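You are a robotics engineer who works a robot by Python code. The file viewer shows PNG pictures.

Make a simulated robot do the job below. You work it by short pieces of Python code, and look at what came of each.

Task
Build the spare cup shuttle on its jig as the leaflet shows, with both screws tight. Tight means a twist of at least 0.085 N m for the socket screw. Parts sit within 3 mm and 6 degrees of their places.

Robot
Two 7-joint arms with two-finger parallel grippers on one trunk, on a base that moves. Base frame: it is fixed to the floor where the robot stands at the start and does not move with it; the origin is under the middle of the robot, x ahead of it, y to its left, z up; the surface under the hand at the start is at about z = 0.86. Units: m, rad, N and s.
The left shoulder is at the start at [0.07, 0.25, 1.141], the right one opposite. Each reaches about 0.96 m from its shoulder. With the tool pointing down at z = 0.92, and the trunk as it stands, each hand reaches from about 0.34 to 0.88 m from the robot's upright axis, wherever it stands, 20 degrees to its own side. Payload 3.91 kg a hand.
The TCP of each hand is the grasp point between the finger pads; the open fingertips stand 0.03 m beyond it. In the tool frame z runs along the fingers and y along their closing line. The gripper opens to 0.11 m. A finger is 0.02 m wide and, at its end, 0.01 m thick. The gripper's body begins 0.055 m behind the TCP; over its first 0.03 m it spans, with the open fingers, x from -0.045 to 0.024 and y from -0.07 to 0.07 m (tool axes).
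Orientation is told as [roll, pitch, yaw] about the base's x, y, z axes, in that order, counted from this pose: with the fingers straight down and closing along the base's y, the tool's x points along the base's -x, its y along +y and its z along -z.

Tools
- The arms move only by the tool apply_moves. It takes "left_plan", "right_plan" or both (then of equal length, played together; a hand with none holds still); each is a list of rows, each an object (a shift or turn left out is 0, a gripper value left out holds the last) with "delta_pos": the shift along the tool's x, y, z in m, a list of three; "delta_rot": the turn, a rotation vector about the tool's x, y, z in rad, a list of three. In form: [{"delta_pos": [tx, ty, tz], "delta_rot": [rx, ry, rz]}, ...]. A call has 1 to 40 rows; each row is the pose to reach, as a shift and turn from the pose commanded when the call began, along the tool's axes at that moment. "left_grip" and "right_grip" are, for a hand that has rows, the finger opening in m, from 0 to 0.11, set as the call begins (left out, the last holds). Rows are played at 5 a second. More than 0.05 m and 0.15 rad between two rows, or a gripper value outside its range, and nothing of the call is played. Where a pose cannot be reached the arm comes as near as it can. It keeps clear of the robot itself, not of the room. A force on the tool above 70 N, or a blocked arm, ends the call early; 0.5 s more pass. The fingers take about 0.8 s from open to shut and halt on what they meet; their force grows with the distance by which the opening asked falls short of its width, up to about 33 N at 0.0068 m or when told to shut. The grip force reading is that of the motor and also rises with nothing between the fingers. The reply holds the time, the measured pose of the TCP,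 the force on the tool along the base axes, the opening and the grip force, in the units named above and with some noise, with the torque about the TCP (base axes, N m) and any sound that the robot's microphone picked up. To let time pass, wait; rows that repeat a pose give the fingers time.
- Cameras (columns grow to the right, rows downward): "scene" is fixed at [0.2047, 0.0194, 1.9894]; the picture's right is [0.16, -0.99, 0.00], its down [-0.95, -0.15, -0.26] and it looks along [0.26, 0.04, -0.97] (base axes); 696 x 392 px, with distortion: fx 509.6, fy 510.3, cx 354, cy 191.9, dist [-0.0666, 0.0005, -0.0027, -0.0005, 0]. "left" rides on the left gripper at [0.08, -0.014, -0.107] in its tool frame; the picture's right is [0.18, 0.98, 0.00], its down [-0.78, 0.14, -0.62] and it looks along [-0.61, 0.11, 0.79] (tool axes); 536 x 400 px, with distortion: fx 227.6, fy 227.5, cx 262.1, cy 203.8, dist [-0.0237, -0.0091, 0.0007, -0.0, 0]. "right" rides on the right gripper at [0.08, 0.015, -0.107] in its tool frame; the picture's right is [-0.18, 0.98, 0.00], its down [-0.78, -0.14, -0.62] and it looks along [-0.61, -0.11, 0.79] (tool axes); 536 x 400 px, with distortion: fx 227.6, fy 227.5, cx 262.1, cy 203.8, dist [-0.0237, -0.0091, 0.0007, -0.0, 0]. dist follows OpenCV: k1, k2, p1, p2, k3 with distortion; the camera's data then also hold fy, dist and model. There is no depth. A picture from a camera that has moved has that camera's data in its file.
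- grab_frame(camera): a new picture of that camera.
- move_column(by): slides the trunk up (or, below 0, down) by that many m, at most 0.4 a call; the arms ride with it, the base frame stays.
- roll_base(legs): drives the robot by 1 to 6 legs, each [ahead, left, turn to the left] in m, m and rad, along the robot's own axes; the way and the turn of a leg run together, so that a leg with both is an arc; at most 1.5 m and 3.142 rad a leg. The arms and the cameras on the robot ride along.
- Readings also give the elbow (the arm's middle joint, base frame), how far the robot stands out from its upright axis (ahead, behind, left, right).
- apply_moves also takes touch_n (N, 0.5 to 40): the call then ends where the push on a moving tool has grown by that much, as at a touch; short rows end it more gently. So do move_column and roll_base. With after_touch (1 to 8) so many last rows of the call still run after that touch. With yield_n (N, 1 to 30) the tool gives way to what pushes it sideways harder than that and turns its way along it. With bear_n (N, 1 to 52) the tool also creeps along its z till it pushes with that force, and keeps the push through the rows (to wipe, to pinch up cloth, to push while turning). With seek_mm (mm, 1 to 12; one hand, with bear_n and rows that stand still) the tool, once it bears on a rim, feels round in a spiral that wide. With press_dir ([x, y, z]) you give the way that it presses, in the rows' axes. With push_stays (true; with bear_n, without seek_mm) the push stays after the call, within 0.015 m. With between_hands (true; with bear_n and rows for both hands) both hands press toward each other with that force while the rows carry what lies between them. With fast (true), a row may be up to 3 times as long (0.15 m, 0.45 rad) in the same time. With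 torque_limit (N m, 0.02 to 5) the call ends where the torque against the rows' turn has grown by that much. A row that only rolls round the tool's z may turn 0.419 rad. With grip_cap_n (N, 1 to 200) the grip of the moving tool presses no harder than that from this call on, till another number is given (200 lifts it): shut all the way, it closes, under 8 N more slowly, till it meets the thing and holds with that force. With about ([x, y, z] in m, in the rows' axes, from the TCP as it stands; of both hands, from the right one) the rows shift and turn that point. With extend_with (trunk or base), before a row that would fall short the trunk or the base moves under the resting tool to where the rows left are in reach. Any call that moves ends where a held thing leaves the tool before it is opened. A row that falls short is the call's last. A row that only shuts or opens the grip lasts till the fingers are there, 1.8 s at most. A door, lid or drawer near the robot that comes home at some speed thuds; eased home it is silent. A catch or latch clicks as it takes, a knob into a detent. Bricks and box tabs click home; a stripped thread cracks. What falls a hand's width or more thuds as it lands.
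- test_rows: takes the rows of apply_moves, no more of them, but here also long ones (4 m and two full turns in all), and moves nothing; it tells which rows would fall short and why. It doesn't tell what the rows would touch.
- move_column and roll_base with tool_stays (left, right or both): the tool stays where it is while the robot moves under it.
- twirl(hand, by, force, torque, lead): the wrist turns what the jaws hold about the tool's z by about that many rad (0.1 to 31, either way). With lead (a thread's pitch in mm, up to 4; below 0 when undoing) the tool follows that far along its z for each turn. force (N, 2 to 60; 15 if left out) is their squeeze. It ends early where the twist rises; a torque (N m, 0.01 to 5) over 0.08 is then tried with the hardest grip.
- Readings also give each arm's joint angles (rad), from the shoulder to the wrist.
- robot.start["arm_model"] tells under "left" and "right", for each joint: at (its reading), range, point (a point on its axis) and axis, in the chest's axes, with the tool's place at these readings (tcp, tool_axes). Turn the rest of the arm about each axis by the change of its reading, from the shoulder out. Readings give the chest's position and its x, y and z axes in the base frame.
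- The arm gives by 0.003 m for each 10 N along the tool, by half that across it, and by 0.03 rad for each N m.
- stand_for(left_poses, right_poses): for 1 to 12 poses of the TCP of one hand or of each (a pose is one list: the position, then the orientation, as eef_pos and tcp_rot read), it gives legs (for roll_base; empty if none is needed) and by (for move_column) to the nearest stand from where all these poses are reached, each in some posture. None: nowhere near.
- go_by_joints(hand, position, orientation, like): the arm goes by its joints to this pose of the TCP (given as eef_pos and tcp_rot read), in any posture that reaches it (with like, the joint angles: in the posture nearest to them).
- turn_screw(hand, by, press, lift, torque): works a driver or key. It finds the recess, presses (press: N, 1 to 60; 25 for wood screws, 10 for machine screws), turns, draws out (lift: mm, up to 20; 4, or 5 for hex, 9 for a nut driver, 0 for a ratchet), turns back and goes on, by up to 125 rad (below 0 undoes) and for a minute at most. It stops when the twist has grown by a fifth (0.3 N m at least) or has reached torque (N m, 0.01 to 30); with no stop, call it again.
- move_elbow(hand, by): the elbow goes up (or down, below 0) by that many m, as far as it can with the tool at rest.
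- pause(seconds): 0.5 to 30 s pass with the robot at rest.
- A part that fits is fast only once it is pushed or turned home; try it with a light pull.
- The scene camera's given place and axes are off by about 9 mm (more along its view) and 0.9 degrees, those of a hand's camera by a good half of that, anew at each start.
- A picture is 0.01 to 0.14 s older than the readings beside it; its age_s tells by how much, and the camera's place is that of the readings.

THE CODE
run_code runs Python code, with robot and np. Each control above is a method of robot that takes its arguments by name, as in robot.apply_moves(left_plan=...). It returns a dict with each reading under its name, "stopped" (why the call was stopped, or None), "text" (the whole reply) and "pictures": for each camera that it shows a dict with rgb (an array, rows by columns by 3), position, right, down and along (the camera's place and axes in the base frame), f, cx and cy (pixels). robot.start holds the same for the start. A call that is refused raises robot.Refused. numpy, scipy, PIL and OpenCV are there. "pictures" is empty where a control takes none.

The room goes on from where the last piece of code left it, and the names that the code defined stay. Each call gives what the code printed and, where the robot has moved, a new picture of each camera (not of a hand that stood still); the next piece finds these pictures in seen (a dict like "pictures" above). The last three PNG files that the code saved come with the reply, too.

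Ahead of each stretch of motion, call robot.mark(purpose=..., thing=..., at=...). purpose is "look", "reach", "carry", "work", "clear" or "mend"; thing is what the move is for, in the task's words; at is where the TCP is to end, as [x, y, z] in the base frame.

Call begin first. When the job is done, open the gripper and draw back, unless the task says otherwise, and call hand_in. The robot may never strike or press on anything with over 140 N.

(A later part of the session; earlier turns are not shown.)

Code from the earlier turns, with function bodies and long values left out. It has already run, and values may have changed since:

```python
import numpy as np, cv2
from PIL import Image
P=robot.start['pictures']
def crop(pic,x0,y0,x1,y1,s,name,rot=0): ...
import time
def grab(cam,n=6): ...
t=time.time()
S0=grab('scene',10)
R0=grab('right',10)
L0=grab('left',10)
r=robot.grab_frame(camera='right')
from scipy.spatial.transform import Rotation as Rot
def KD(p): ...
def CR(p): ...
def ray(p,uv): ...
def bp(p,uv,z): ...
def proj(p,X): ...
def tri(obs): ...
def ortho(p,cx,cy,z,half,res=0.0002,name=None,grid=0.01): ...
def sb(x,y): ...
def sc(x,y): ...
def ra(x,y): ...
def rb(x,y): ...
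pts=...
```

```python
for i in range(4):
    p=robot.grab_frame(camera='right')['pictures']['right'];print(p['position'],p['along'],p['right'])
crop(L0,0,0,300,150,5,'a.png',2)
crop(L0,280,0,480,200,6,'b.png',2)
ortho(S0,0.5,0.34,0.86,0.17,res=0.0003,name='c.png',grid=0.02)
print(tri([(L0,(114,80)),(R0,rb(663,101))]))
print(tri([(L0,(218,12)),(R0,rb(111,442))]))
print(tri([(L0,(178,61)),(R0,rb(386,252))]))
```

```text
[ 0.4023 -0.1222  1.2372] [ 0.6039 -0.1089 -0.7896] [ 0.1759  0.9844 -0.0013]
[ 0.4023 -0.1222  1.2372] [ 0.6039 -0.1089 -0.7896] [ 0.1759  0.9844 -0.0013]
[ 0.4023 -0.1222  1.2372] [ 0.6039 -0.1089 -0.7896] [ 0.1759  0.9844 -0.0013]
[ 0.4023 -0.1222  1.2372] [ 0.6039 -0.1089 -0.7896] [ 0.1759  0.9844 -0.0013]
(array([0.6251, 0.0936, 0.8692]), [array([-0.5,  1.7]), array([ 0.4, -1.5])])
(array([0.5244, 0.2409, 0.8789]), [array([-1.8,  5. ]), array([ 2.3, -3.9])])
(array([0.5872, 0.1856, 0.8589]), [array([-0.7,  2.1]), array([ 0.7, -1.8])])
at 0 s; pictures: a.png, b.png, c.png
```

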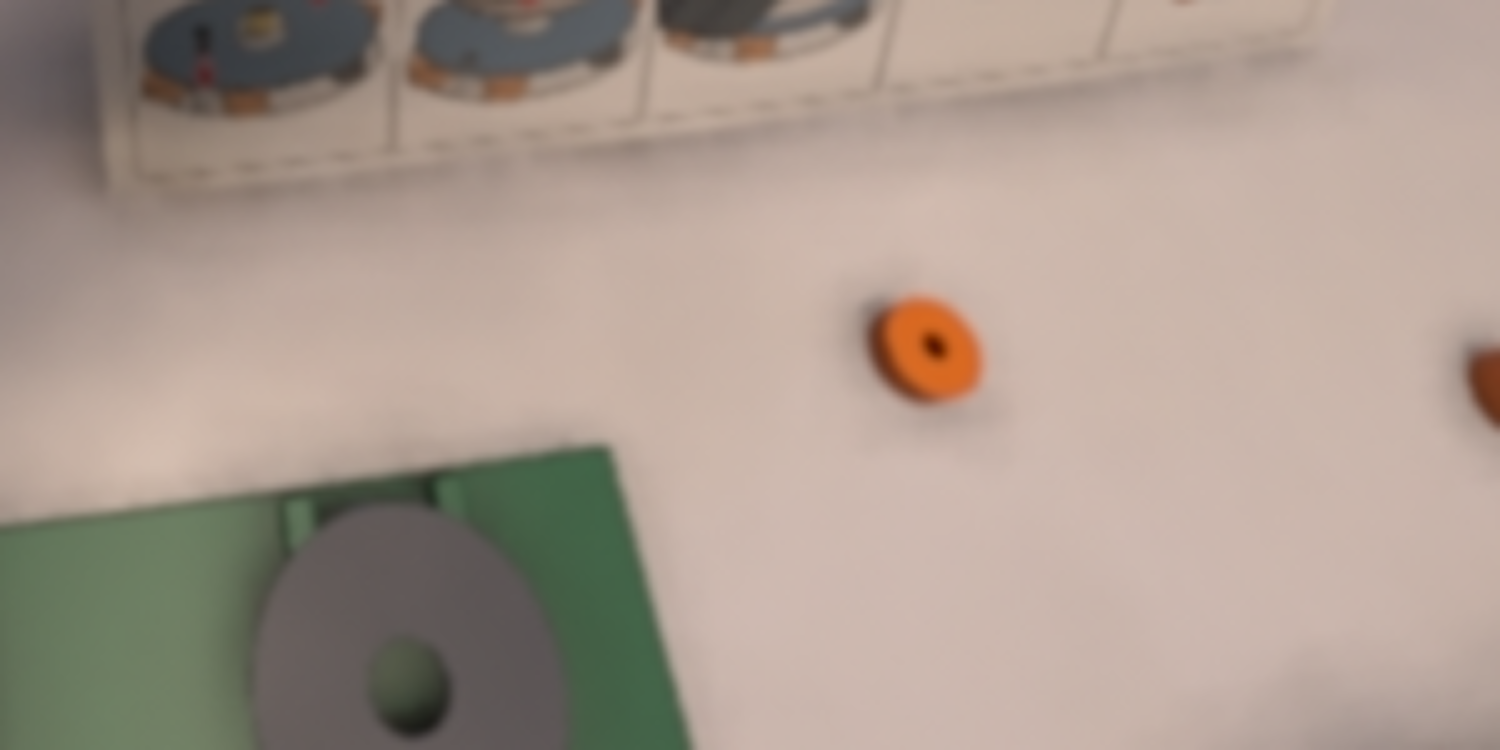

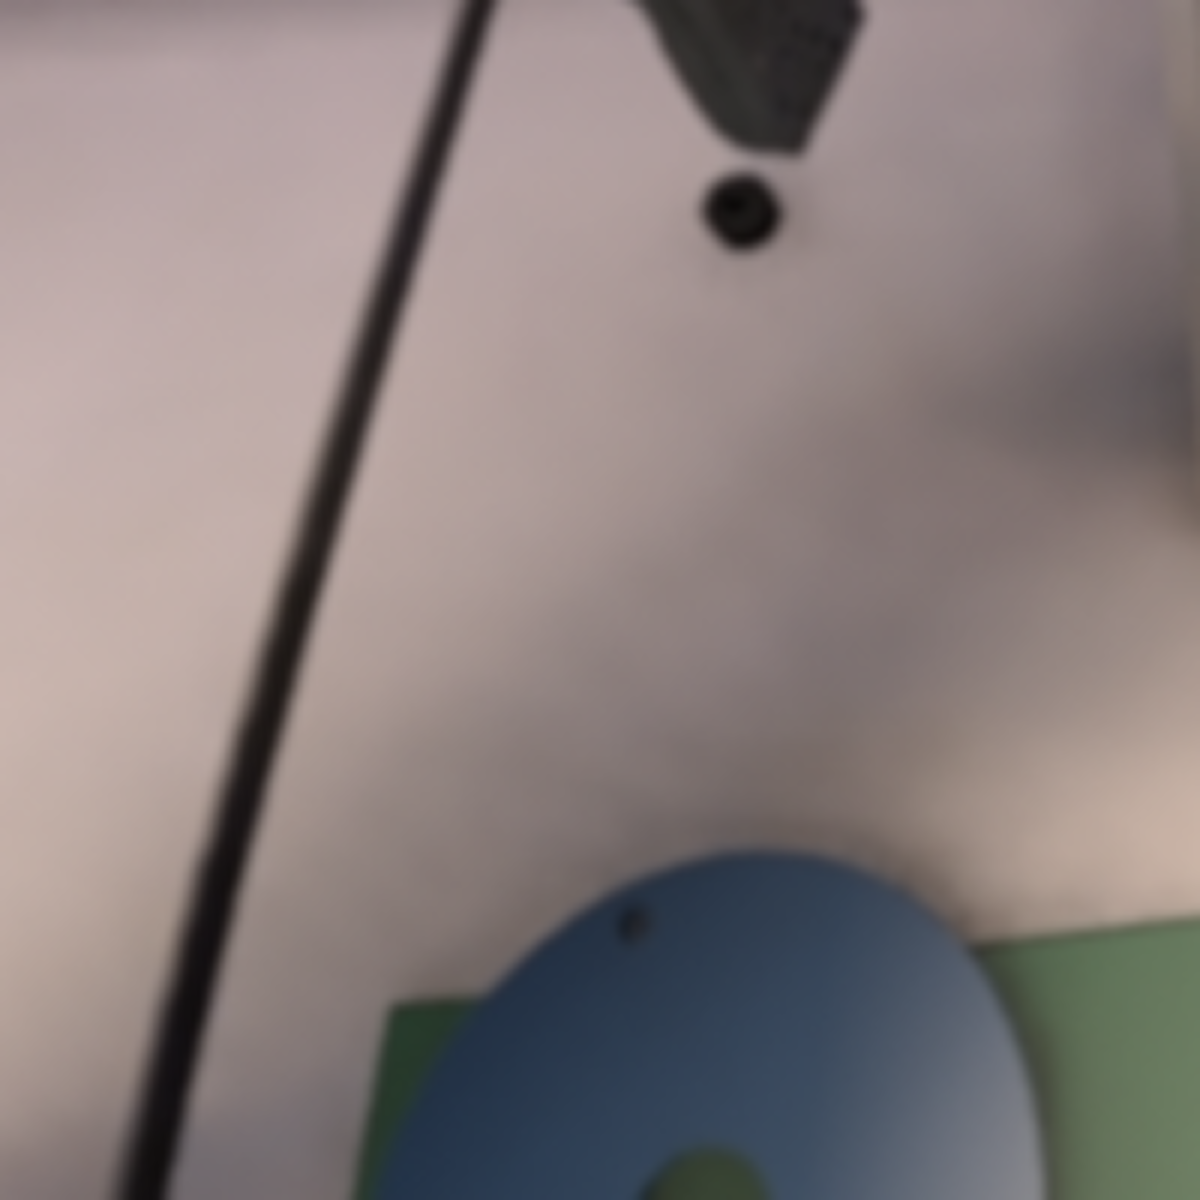

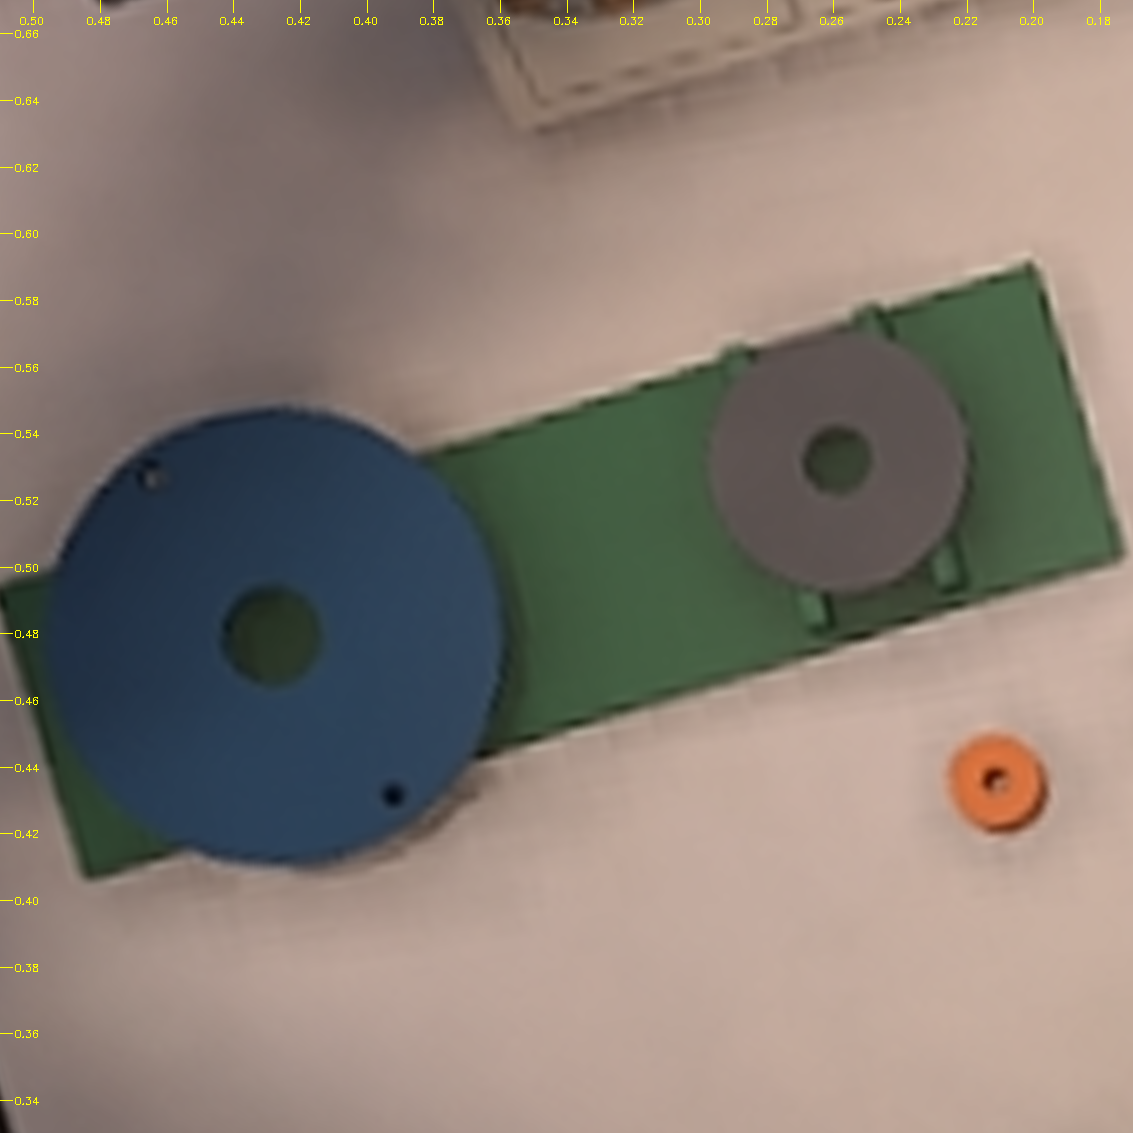

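```python
RD=np.diag([-1.,1,-1])
def Rof(rpy): return Rot.from_euler('xyz',rpy).as_matrix()@RD
def rpyof(R): return Rot.from_matrix(R@RD.T).as_euler('xyz')
ST=dict(robot.start)
def upd(r):
    for k,v in r.items():
        if k not in('pictures',): ST[k]=v
    return r
def pose(h): return np.array(ST[h+'_eef_pos'],float),Rof(ST[h+'_tcp_rot'])
for h,p in (('right',R0),('left',L0)):
    t,R=pose(h); p['t']=t;p['R']=R;p['h']=h;p['w']=ST[h+'_grip_width']
    print(h,R.T@(p['position']-t),'\n',R.T@CR(p))
def show(p,box,s,name,pts=(),curves=(),rot=True,gamma=1.0):
    x0,y0,x1,y1=[int(v) for v in box]; x0=max(x0,0);y0=max(y0,0)
    c=cv2.resize(p['rgb'][y0:y1,x0:x1],None,fx=s,fy=s,interpolation=cv2.INTER_CUBIC).copy()
    if gamma!=1: c=(255*(c/255.)**gamma).astype(np.uint8)
    f=lambda q:(int(round((q[0]-x0+.5)*s-.5)),int(round((q[1]-y0+.5)*s-.5)))
    for q in pts: cv2.drawMarker(c,f(q),(255,0,0),cv2.MARKER_CROSS,9,1)
    for cu in curves:
        for q in cu: cv2.circle(c,f(q),1,(0,255,255),-1)
    if rot: c=np.ascontiguousarray(np.rot90(c,2))
    if name: Image.fromarray(c).save(name)
    return c
for p,n in ((R0,'a.png'),(L0,'b.png')):
    q=np.array([[x,y,0.03] for x in(-.01,.01) for y in(-.065,-.055,.055,.065)])
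    uv=proj(p,p['t']+q@p['R'].T);print(uv)
    show(p,(100,120,430,260),5,n,pts=uv,rot=False,gamma=0.6)
```

```text
right [ 0.0789  0.0156 -0.1076] 
 [[-0.1759 -0.7762 -0.6055]
 [ 0.9844 -0.1388 -0.1081]
 [-0.     -0.6151  0.7885]]
left [ 0.0818 -0.0141 -0.1063] 
 [[ 0.1781 -0.7761 -0.6049]
 [ 0.984   0.1412  0.1084]
 [ 0.0013 -0.6145  0.7889]]
[[177.6208 197.9721]
 [190.1518 196.0694]
 [340.203  173.5988]
 [354.8343 171.4394]
 [166.3174 175.4348]
 [179.6875 173.2064]
 [341.1019 147.0675]
 [356.9216 144.5841]]
[[166.8375 175.5151]
 [181.4203 177.6773]
 [331.075  200.1317]
 [343.5822 202.0294]
 [164.6164 149.0998]
 [180.38   151.5829]
 [341.3462 177.6543]
 [354.6916 179.872 ]]
at 0 s; pictures: a.png, b.png
```

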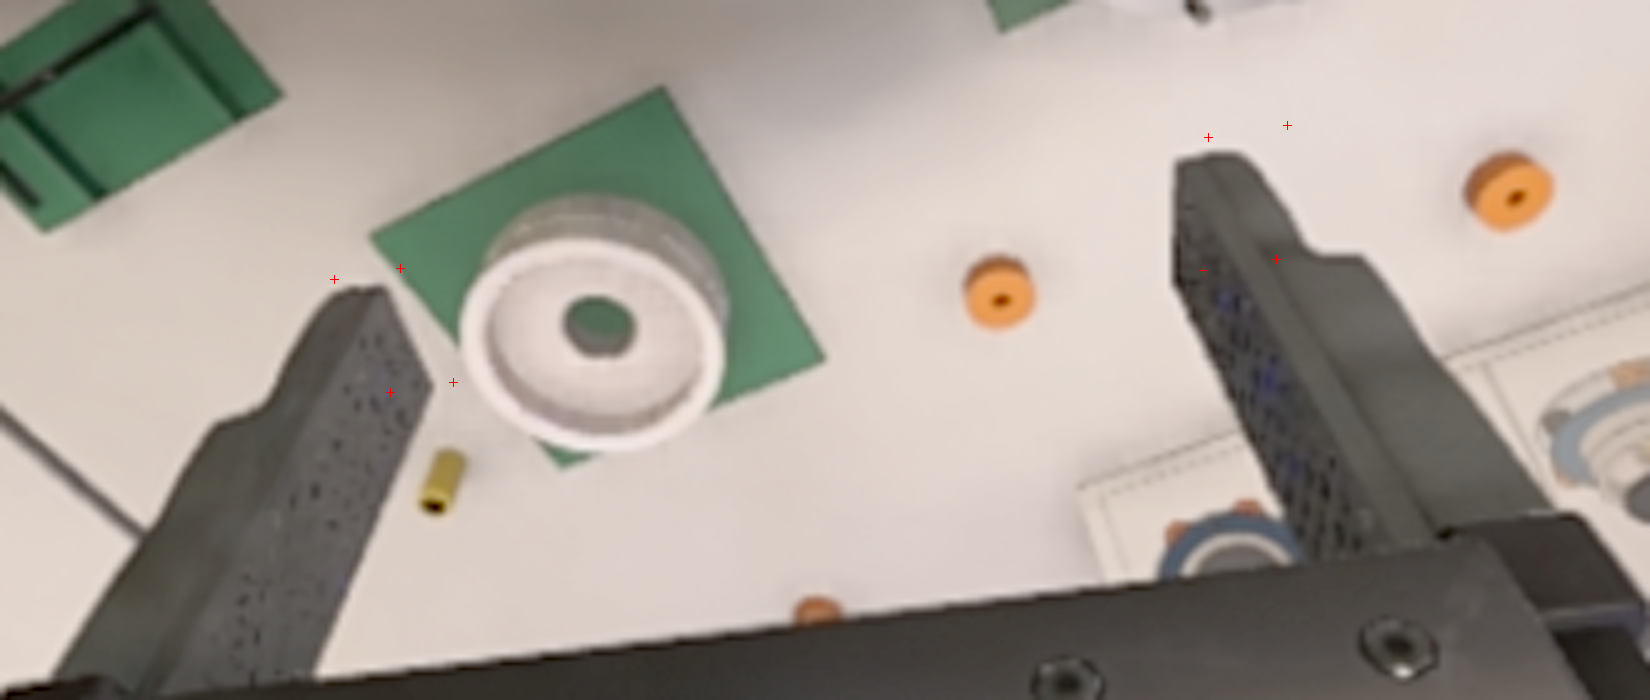

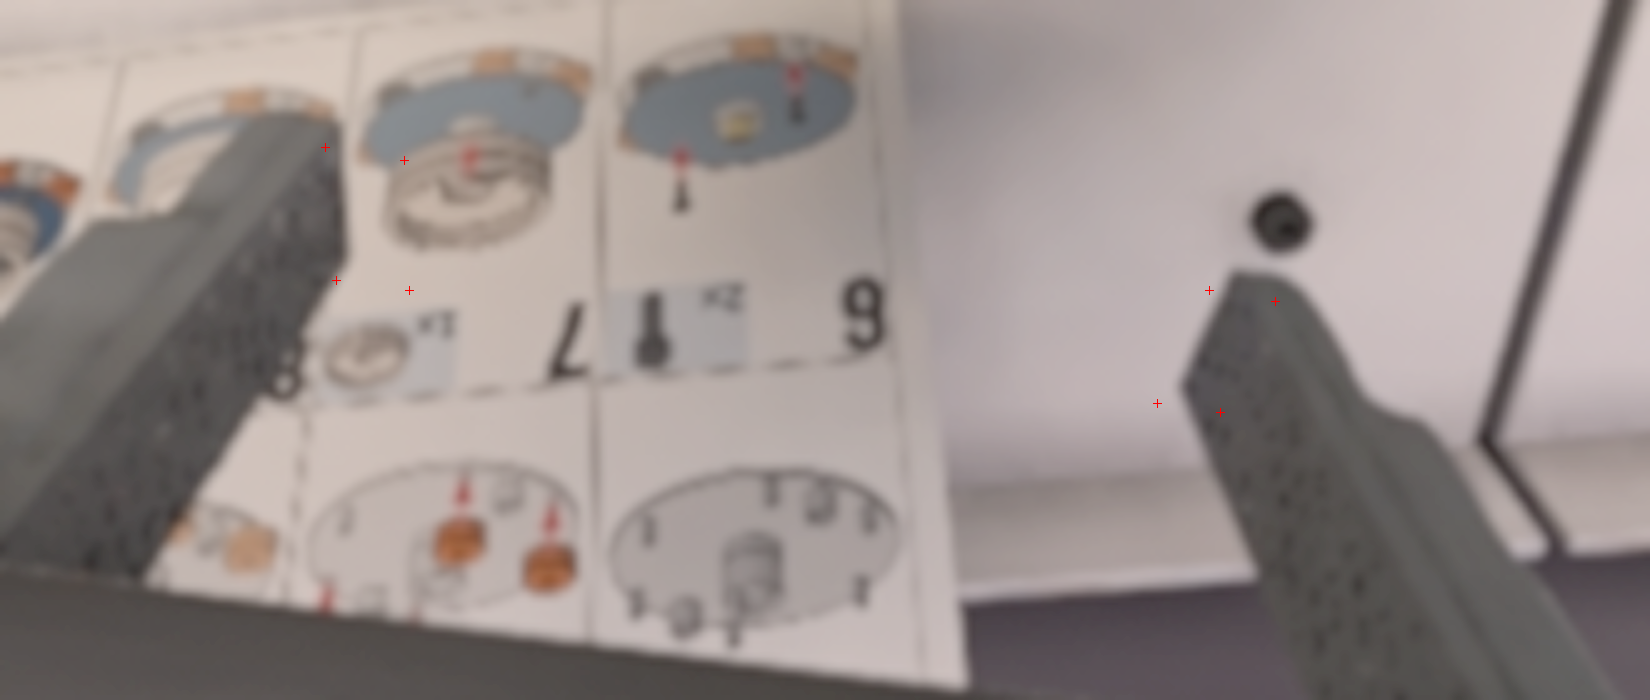

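```python
from scipy.spatial.transform import Slerp
from scipy.interpolate import PchipInterpolator
def orthn(M):
    U,_,V=np.linalg.svd(M);return U@V
def nomR(s):
    a=np.arctan2(0.177,0.9842);b=np.arctan2(0.6148,0.7887)
    r=np.array([s*np.sin(a),np.cos(a),0]);hz=np.array([-np.cos(a),s*np.sin(a),0])
    al=hz*np.sin(b)+np.array([0,0,np.cos(b)]);dn=np.cross(al,r)
    return np.array([r,dn,al]).T
NOM={'right':(np.array([0.08,0.0145,-0.107]),nomR(-1)),'left':(np.array([0.08,-0.0144,-0.107]),nomR(1))}
def toolpose(p,h):
    c,Rc=NOM[h];R=orthn(CR(p))@Rc.T
    return np.array(p['position'])-R@c,R
LOG=[];CUR={}
for h,p in (('right',R0),('left',L0)):
    p['t'],p['R']=toolpose(p,h);CUR[h]=(p['t'],p['R']);print(h,p['t'],rpyof(p['R']))
def after(r,hs,quiet=False):
    upd(r)
    for h in hs:
        p=r['pictures'].get(h) or robot.grab_frame(camera=h)['pictures'][h]
        CUR[h]=toolpose(p,h);LOG.append((h,pose(h),CUR[h]))
        if not quiet: print(h,'cam-tcp',CUR[h][0],rpyof(CUR[h][1]),'read',ST[h+'_eef_pos'],ST[h+'_tcp_rot'],'F',ST[h+'_force'],'M',ST[h+'_moment'],'w',ST[h+'_grip_width'],ST[h+'_grasp_force'],'j',ST[h+'_joint angles'])
    ex={k:v for k,v in r.items() if k not in robot.start}
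    if r['stopped'] or ex: print('STOP:',r['stopped'],ex)
    return r
def Ry(deg): return Rof([0,0,np.radians(deg)])
def dense(h,way,R1,cut=0.03,rspan=(0,1)):
    t0,Ra=CUR[h]
    P=[t0]+[np.array(w,float) for w in way]
    pts=[P[0]]
    for i in range(1,len(P)-1):
        a,b,c=P[i-1],P[i],P[i+1]
        la,lc=np.linalg.norm(b-a),np.linalg.norm(c-b)
        A=b+(a-b)/la*min(cut,la*.5);C=b+(c-b)/lc*min(cut,lc*.5)
        pts+=[(1-s)**2*A+2*s*(1-s)*b+s*s*C for s in np.linspace(0,1,12)]
    pts.append(P[-1]);pts=np.array(pts)
    L=np.r_[0,np.cumsum(np.linalg.norm(np.diff(pts,axis=0),axis=1))]+np.arange(len(pts))*1e-9
    rv=Rot.from_matrix(Ra.T@(Ra if R1 is None else R1)).as_rotvec()
    def f(s):
        X=np.array([np.interp(s*L[-1],L,pts[:,k]) for k in range(3)])
        sr=np.clip((s-rspan[0])/(rspan[1]-rspan[0]),0,1)
        return {'delta_pos':[float(v) for v in Ra.T@(X-t0)],'delta_rot':[float(v) for v in rv*sr]}
    return f,L[-1],np.linalg.norm(rv)/(rspan[1]-rspan[0])
def ease(n):
    u=np.arange(1,n+1)/n; return 0.35*u+0.65*(0.5-0.5*np.cos(np.pi*u))
def plans(specs,v=0.04,hold=0,lin=False):
    D={h:dense(h,s['way'],s.get('R'),s.get('cut',0.03),s.get('rspan',(0,1))) for h,s in specs.items()}
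    k=1 if lin else 1.38
    n=int(max(1,*[np.ceil(k*max(L/v,a/0.135)) for f,L,a in D.values()]))
    ss=np.arange(1,n+1)/n if lin else ease(n)
    out={}
    for h,(f,L,a) in D.items():
        rows=[f(s) for s in ss]; out[h+'_plan']=rows+[rows[-1]]*hold
    return out
def mv(left=None,right=None,v=0.04,hold=0,test=False,lin=False,quiet=False,**kw):
    specs={h:s for h,s in(('left',left),('right',right)) if s}
    a=plans(specs,v,hold,lin)
    if test: 
        print(robot.test_rows(**a)['text']);return
    for h,s in specs.items():
        if s.get('g') is not None: a[h+'_grip']=s['g']
    return after(robot.apply_moves(**a,**kw),list(specs),quiet)
PICS={'R0':R0,'L0':L0}
def snap(h,name,n=4):
    p=grab(h,n);p['h']=h;p['t'],p['R']=toolpose(p,h);p['w']=ST[h+'_grip_width'];PICS[name]=p;CUR[h]=(p['t'],p['R']);return p
mv(left=dict(way=[[0.50,0.24,1.07],[0.44,0.20,0.9]],R=Ry(-40)),right=dict(way=[[0.52,-0.125,1.05],[0.639,-0.093,0.9]],R=Ry(-40)),test=True)
y=np.radians(-40)
print(robot.stand_for(left_poses=[[0.44,0.2,0.89,0,0,y],[0.407,0,0.9,0,0,y],[0.407,0,0.96,0,0,y],[0.69,0.5,0.89,0,0,0]],right_poses=[[0.83,-0.19,0.89,0,0,y],[0.424,-0.056,0.9,0,0,y],[0.424,-0.056,0.96,0,0,y],[0.465,0.138,0.89,0,0,0]])['text'])
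```

```text
right [ 0.4821 -0.1367  1.1301] [-0.001   0.0016  0.0011]
left [0.608  0.3142 1.1322] [-0.0013  0.0011  0.0001]
every row is in reach
legs: [[0.15, 0.0, 0.0]]
by: 0.1
at 0 s; pictures: scene
```

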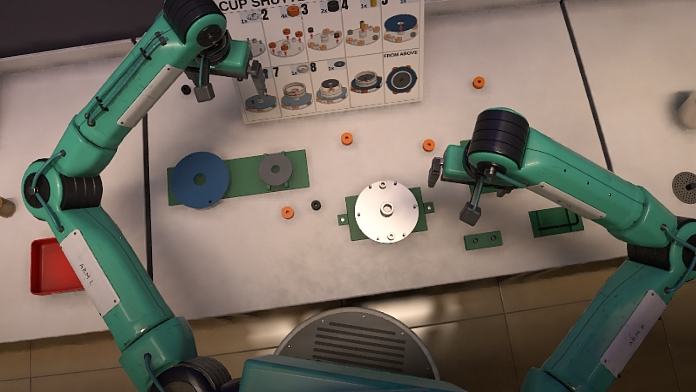

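```python
for h,P_,yw in [('left',[0.407,0,0.9],-40),('left',[0.407,0,0.96],-40),('left',[0.69,0.5,0.89],0),('left',[0.523,0.035,0.96],-40),('right',[0.82,-0.195,0.89],-40),('right',[0.82,-0.195,0.95],-40),('right',[0.424,-0.056,0.9],-40),('right',[0.424,-0.056,0.96],-40),('right',[0.465,0.138,0.89],0),('right',[0.48,0.34,0.91],0),('right',[0.48,0.34,0.96],90),('right',[0.416,-0.028,0.95],0),('right',[0.532,0.007,0.95],0)]:
    print(h,P_,yw,end=': ');mv(**{h:dict(way=[P_],R=Ry(yw))},test=True)
```

```text
left [0.407, 0, 0.9] -40: every row is in reach
left [0.407, 0, 0.96] -40: every row is in reach
left [0.69, 0.5, 0.89] 0: every row is in reach
left [0.523, 0.035, 0.96] -40: every row is in reach
right [0.82, -0.195, 0.89] -40: every row is in reach
right [0.82, -0.195, 0.95] -40: every row is in reach
right [0.424, -0.056, 0.9] -40: every row is in reach
right [0.424, -0.056, 0.96] -40: every row is in reach
right [0.465, 0.138, 0.89] 0: every row is in reach
right [0.48, 0.34, 0.91] 0: right hand would fall short: row 17, 18, 19 (row 17: joint 2 at its end (1 is at the shoulder); short by 0.02 m and 0.0 rad; no clear posture reaches the last pose from here; it does with the base 0.071 m ahead and 0.071 to the left; it does with the tool turned by [0.262, 0.0, 0.0] rad about the base axes; with extend_with the robot looks for a place from which the rows are in reach)
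right [0.48, 0.34, 0.96] 90: right hand would fall short: row 15, 16, 17, 18 (row 15: joint 2, 7 at its end (1 is at the shoulder); short by 0.01 m and 0.035 rad; no clear posture reaches the last pose from here; it does with the base 0.071 m ahead and 0.071 to the left; it does with the tool turned by [0.262, 0.0, 0.0] rad about the base axes; with extend_with the robot looks for a place from which the rows are in reach)
right [0.416, -0.028, 0.95] 0: every row is in reach
right [0.532, 0.007, 0.95] 0: every row is in reach
at 0 s; pictures: scene
```

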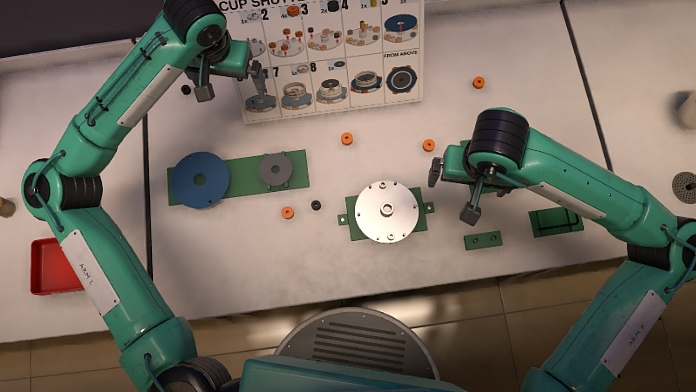

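```python
robot.mark(purpose='reach',thing='orange rollers',at=[0.639,-0.093,0.93])
r=mv(left=dict(way=[[0.50,0.245,1.03]],R=Ry(-15),g=0.075),right=dict(way=[[0.51,-0.125,1.02]],R=Ry(0),g=0.075),hold=1)
print(r['text'])
R1=snap('right','R1');L1=snap('left','L1')
r=mv(left=dict(way=[[0.438,0.20,0.935]],R=Ry(-40),g=0.045),right=dict(way=[[0.639,-0.093,0.935]],R=Ry(-40),g=0.045),hold=1)
R2=snap('right','R2');L2=snap('left','L2');S1=grab('scene',6)
show(R1,(0,0,536,260),3,'a.png');show(L1,(0,0,536,260),3,'b.png');crop(S1,200,0,440,135,6,'c.png')
```

```text
left cam-tcp [0.5008 0.242  1.0294] [-0.0039  0.0008 -0.2579] read [0.5014, 0.2414, 1.0305] [-0.003, 0.002, -0.258] F [0.1, -0.5, -0.2] M [0.03, -0.03, 0.0] w 0.0751 0.0 j [1.627, 0.939, -1.408, 2.047, 1.696, -1.737, 0.864]
right cam-tcp [ 0.5094 -0.128   1.0206] [-0.0009  0.002  -0.0025] read [0.5092, -0.1281, 1.021] [-0.003, 0.002, 0.0] F [-0.4, -0.2, 0.4] M [0.01, -0.01, 0.0] w 0.0748 0.2 j [1.597, 0.658, -1.407, 1.979, -1.482, 1.728, -1.812]
STOP: None {"left joints allow a turn about the tool's z of": [3.84, -2.094], "right joints allow a turn about the tool's z of": [4.887, -1.047]}
time_s: 2.4
left_eef_pos: [0.5014, 0.2414, 1.0305]
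left_tcp_rot: [-0.003, 0.002, -0.258]
left_force: [0.1, -0.5, -0.2]
left_moment: [0.03, -0.03, 0.0]
left_grip_width: 0.0751
left_grasp_force: 0.0
left_joint angles: [1.627, 0.939, -1.408, 2.047, 1.696, -1.737, 0.864]
left_elbow: [0.321, 0.5616, 1.1581]
right_eef_pos: [0.5092, -0.1281, 1.021]
right_tcp_rot: [-0.003, 0.002, 0.0]
right_force: [-0.4, -0.2, 0.4]
right_moment: [0.01, -0.01, 0.0]
right_grip_width: 0.0748
right_grasp_force: 0.2
right_joint angles: [1.597, 0.658, -1.407, 1.979, -1.482, 1.728, -1.812]
right_elbow: [0.4002, -0.4821, 1.1549]
left joints allow a turn about the tool's z of: [3.84, -2.094]
right joints allow a turn about the tool's z of: [4.887, -1.047]
trunk travel left (down, up): [-0.576, 0.364]
robot x, y, heading: [-0.0051, -0.0006, -0.0]
stands out: [0.556, 0.29, 0.635, 0.552]
chest position: [0.0041, 0.0012, 1.1411]
chest axes: [[1.0, 0.0, -0.0038], [0.0, 1.0, -0.0003], [0.0038, 0.0003, 1.0]]
left cam-tcp [0.4361 0.202  0.9362] [ 0.0071  0.0026 -0.6981] read [0.4377, 0.2012, 0.9354] [0.007, 0.003, -0.699] F [0.6, 0.5, -0.6] M [0.0, -0.02, 0.0] w 0.045 0.0 j [1.473, 0.915, -1.501, 2.26, 1.511, -1.609, 0.642]
right cam-tcp [ 0.638  -0.0887  0.935 ] [-0.0044 -0.0012 -0.7029] read [0.6383, -0.0913, 0.9338] [-0.004, -0.001, -0.701] F [0.5, -0.6, 0.2] M [0.01, 0.0, 0.01] w 0.0453 0.0 j [1.489, 0.449, -1.492, 1.522, -1.649, 1.613, -1.37]
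STOP: None {"left joints allow a turn about the tool's z of": [3.491, -2.269], "right joints allow a turn about the tool's z of": [4.363, -1.571]}
at 4 s; pictures: scene, right, left, a.png, b.png, c.png
```

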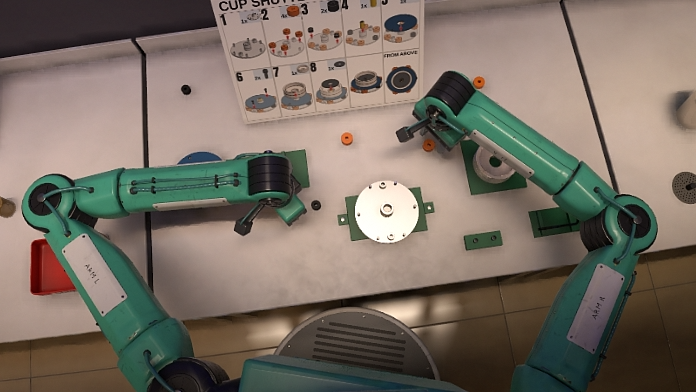

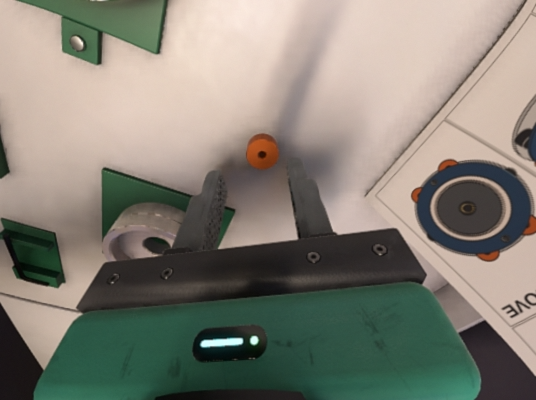

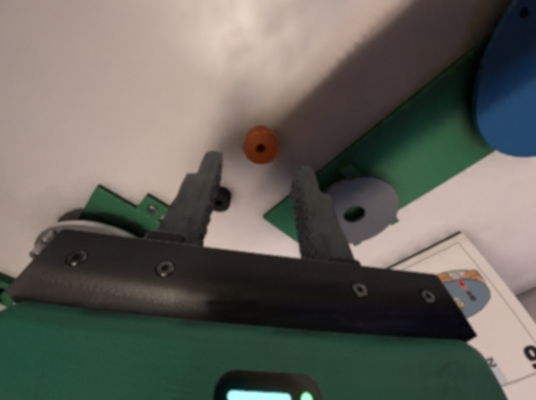

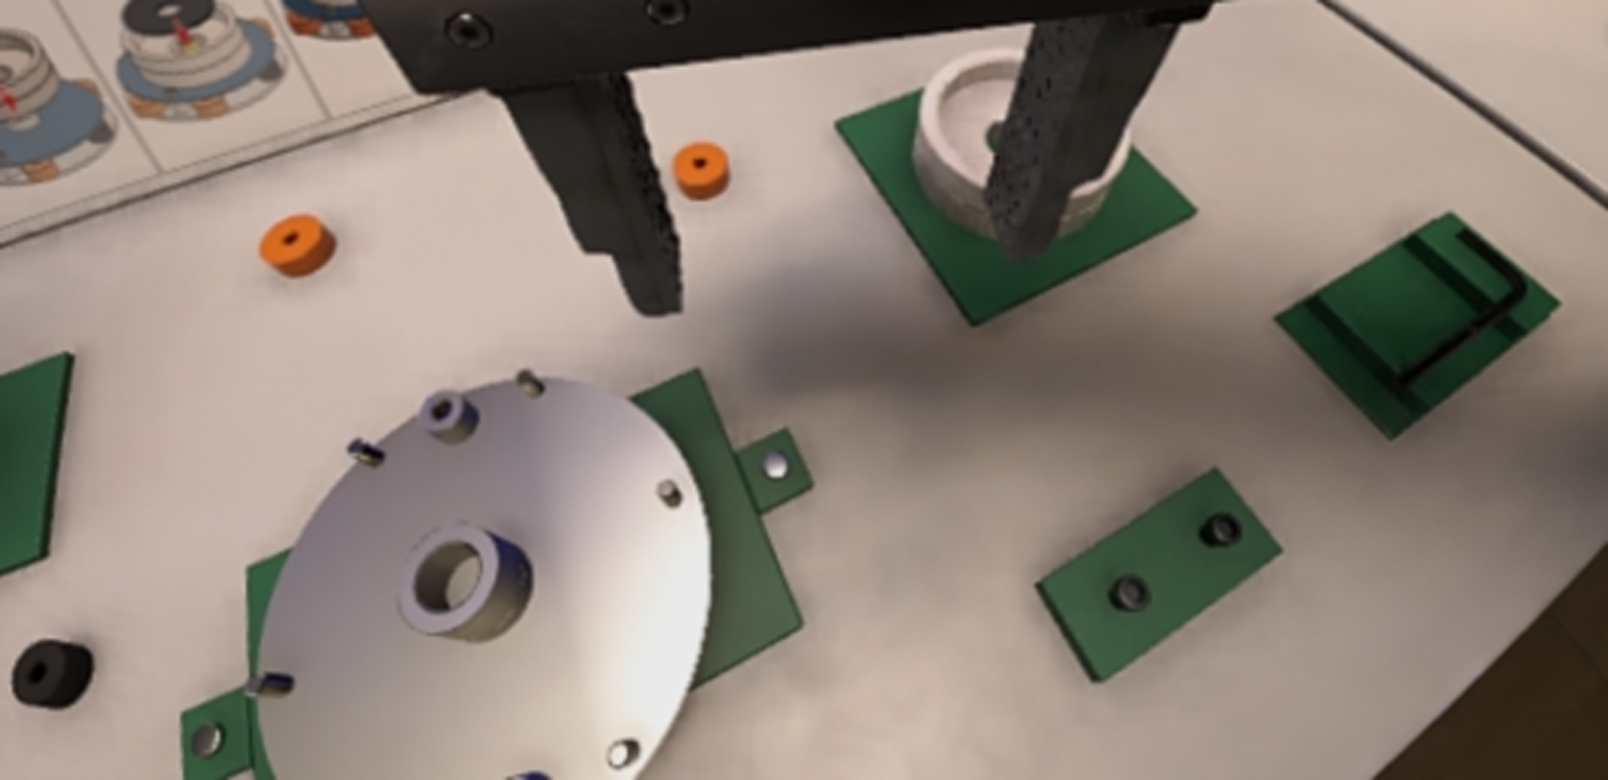

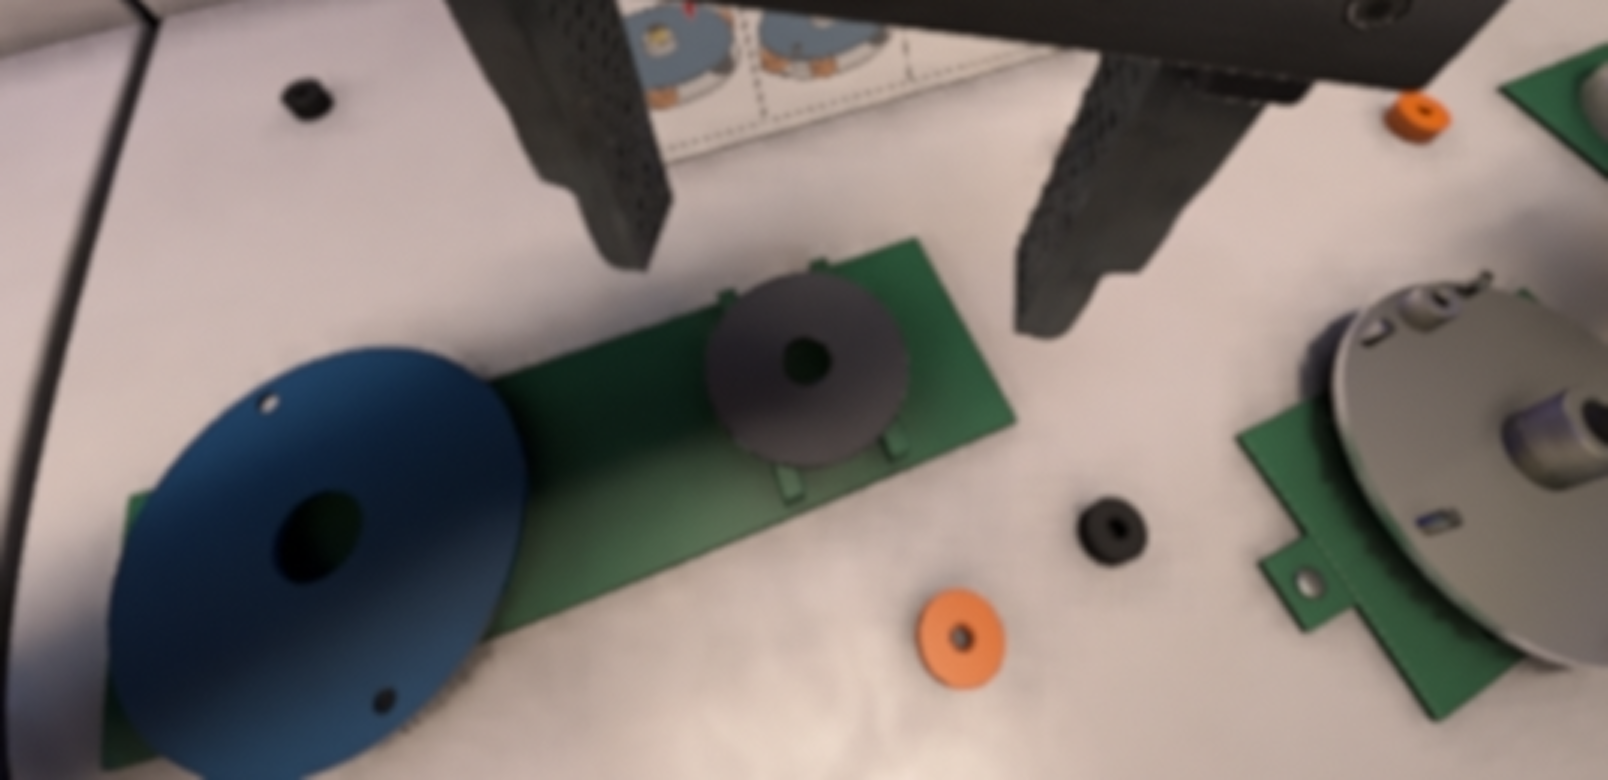

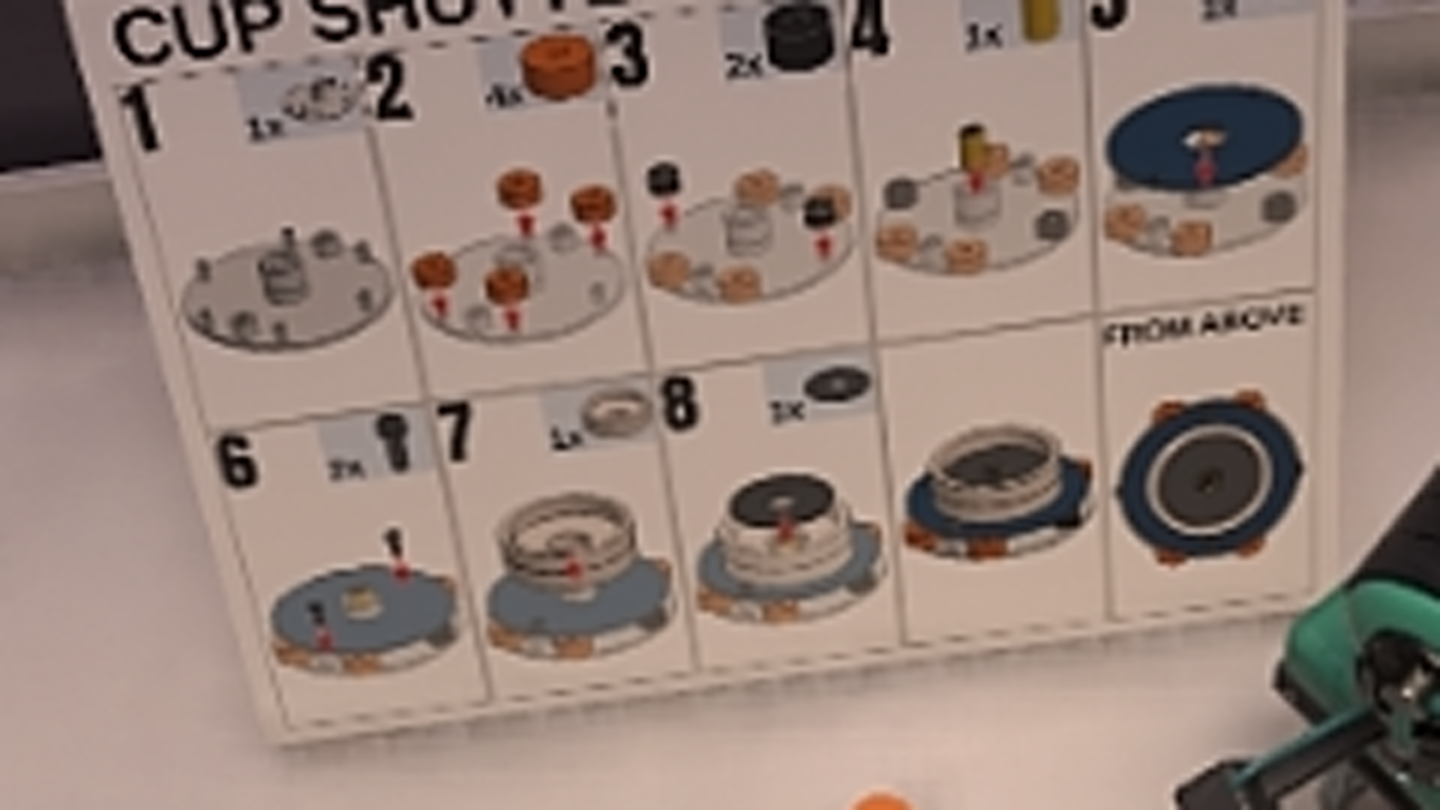

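```python
for k in('R1','L1','R2','L2'): print(k,PICS[k]['t'],rpyof(PICS[k]['R']))
for h in('left','right'): print(toolpose(seen[h],h)[0])
for i in range(4):
    r=robot.pause(seconds=0.5)
    for h in('left','right'):
        p=robot.grab_frame(camera=h)['pictures'][h];t,R=toolpose(p,h)
        print(h,r[h+'_eef_pos'],r[h+'_tcp_rot'],t,rpyof(R),r[h+'_joint angles'],r[h+'_force'],r[h+'_moment'])
print(r['text'])
```

```text
R1 [ 0.5094 -0.128   1.0206] [-0.0009  0.002  -0.0025]
L1 [0.5008 0.242  1.0294] [-0.0039  0.0008 -0.2579]
R2 [ 0.638  -0.0887  0.935 ] [-0.0044 -0.0012 -0.7029]
L2 [0.4361 0.202  0.9362] [ 0.0071  0.0026 -0.6981]
[0.4361 0.202  0.9362]
[ 0.638  -0.0887  0.935 ]
left [0.4375, 0.2011, 0.9353] [0.008, 0.003, -0.697] [0.436  0.2019 0.9361] [ 0.0068  0.0033 -0.6975] [1.473, 0.915, -1.501, 2.258, 1.513, -1.609, 0.642] [0.2, -1.0, -0.6] [0.01, 0.02, 0.0]
right [0.638, -0.0913, 0.934] [-0.001, 0.0, -0.699] [ 0.6366 -0.0898  0.9359] [-0.003  -0.0026 -0.7016] [1.489, 0.449, -1.491, 1.524, -1.649, 1.611, -1.372] [0.0, -0.4, -0.1] [0.01, -0.01, -0.03]
left [0.4375, 0.2011, 0.9354] [0.008, 0.003, -0.697] [0.436  0.2019 0.9362] [ 0.0069  0.0032 -0.6974] [1.473, 0.915, -1.501, 2.258, 1.513, -1.609, 0.642] [0.6, 1.0, -0.6] [0.03, 0.01, 0.01]
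right [0.638, -0.0914, 0.9341] [-0.001, -0.001, -0.699] [ 0.6367 -0.0899  0.936 ] [-0.003  -0.0027 -0.7014] [1.489, 0.449, -1.491, 1.524, -1.649, 1.611, -1.372] [0.1, 0.0, 0.0] [0.0, 0.01, -0.01]
left [0.4375, 0.2011, 0.9355] [0.008, 0.003, -0.697] [0.436  0.2019 0.9362] [ 0.0069  0.0032 -0.6974] [1.473, 0.915, -1.501, 2.258, 1.513, -1.609, 0.642] [0.1, 0.0, -0.9] [0.02, -0.01, 0.01]
right [0.638, -0.0914, 0.9341] [-0.001, -0.001, -0.699] [ 0.6367 -0.09    0.9361] [-0.003  -0.0026 -0.7014] [1.491, 0.449, -1.491, 1.524, -1.649, 1.611, -1.372] [-0.8, 0.1, 0.5] [0.0, -0.02, 0.01]
left [0.4375, 0.2011, 0.9355] [0.008, 0.003, -0.697] [0.436  0.2019 0.9362] [ 0.0068  0.0032 -0.6974] [1.473, 0.915, -1.501, 2.258, 1.513, -1.609, 0.642] [0.1, 0.2, 0.4] [-0.02, 0.0, 0.0]
right [0.638, -0.0914, 0.9341] [-0.001, -0.001, -0.699] [ 0.6367 -0.0899  0.936 ] [-0.003  -0.0027 -0.7014] [1.489, 0.449, -1.491, 1.524, -1.649, 1.611, -1.372] [-0.3, 0.4, -0.3] [0.01, 0.01, 0.0]
time_s: 6.5
left_eef_pos: [0.4375, 0.2011, 0.9355]
left_tcp_rot: [0.008, 0.003, -0.697]
left_force: [0.1, 0.2, 0.4]
left_mean force: [0.34, 0.02, 0.41]
left_moment: [-0.02, 0.0, 0.0]
left_grip_width: 0.045
left_grasp_force: 0.1
left_joint angles: [1.473, 0.915, -1.501, 2.258, 1.513, -1.609, 0.642]
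left_elbow: [0.3278, 0.555, 1.1177]
right_eef_pos: [0.638, -0.0914, 0.9341]
right_tcp_rot: [-0.001, -0.001, -0.699]
right_force: [-0.3, 0.4, -0.3]
right_mean force: [0.04, 0.33, -0.03]
right_moment: [0.01, 0.01, 0.0]
right_grip_width: 0.0453
right_grasp_force: 0.1
right_joint angles: [1.489, 0.449, -1.491, 1.524, -1.649, 1.611, -1.372]
right_elbow: [0.4391, -0.405, 1.1146]
trunk travel left (down, up): [-0.576, 0.364]
robot x, y, heading: [-0.0051, -0.0006, -0.0]
stands out: [0.692, 0.29, 0.626, 0.479]
chest position: [0.005, 0.0002, 1.1426]
chest axes: [[1.0, 0.0, -0.0041], [0.0, 1.0, -0.0006], [0.0041, 0.0006, 1.0]]
at 6 s; pictures: scene
```

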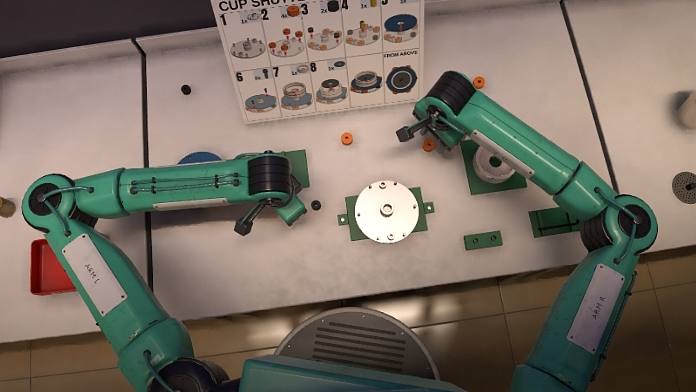

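```python
upd(r)
RD_={'R0':([0.481,-0.1379,1.1295],[-0.001,0.002,0.0]),'L0':([0.6098,0.3139,1.1329],[0,0.001,-0.001]),
'R1':([0.5092,-0.1281,1.021],[-0.003,0.002,0.0]),'L1':([0.5014,0.2414,1.0305],[-0.003,0.002,-0.258]),
'R2':([0.6383,-0.0913,0.9338],[-0.004,-0.001,-0.701]),'L2':([0.4377,0.2012,0.9354],[0.007,0.003,-0.699])}
def fuse(t,R,p,h):
    tc,Rc=toolpose(p,h)
    return np.array(t)*0.9+tc*0.1, R@Rot.from_rotvec(0.3*Rot.from_matrix(R.T@Rc).as_rotvec()).as_matrix()
for k,(t,e) in RD_.items():
    p=PICS[k];p['t'],p['R']=fuse(t,Rof(e),p,p['h'])
def snap(h,name,n=4):
    p=grab(h,n);p['h']=h;p['t'],p['R']=fuse(*pose(h),p,h);p['w']=ST[h+'_grip_width'];PICS[name]=p;p['name']=name;return p
def after(r,hs,quiet=False):
    upd(r)
    for h in('left','right'): CUR[h]=pose(h)
    for h in hs:
        if not quiet: print(h,ST[h+'_eef_pos'],ST[h+'_tcp_rot'],'F',r.get(h+'_mean force',ST[h+'_force']),'M',ST[h+'_moment'],'w',ST[h+'_grip_width'],ST[h+'_grasp_force'],'j',ST[h+'_joint angles'])
    ex={k:v for k,v in r.items() if k not in robot.start and 'joints allow' not in k and 'mean force' not in k}
    if r['stopped'] or ex: print('STOP:',r['stopped'],ex)
    return r
after(r,[])
show(R2,(0,0,536,300),3,'a.png',gamma=0.7);show(L2,(0,0,536,300),3,'b.png',gamma=0.7);show(R0,(0,0,536,260),3,'c.png',gamma=0.7)
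```

```text
at 6 s; pictures: a.png, b.png, c.png
```

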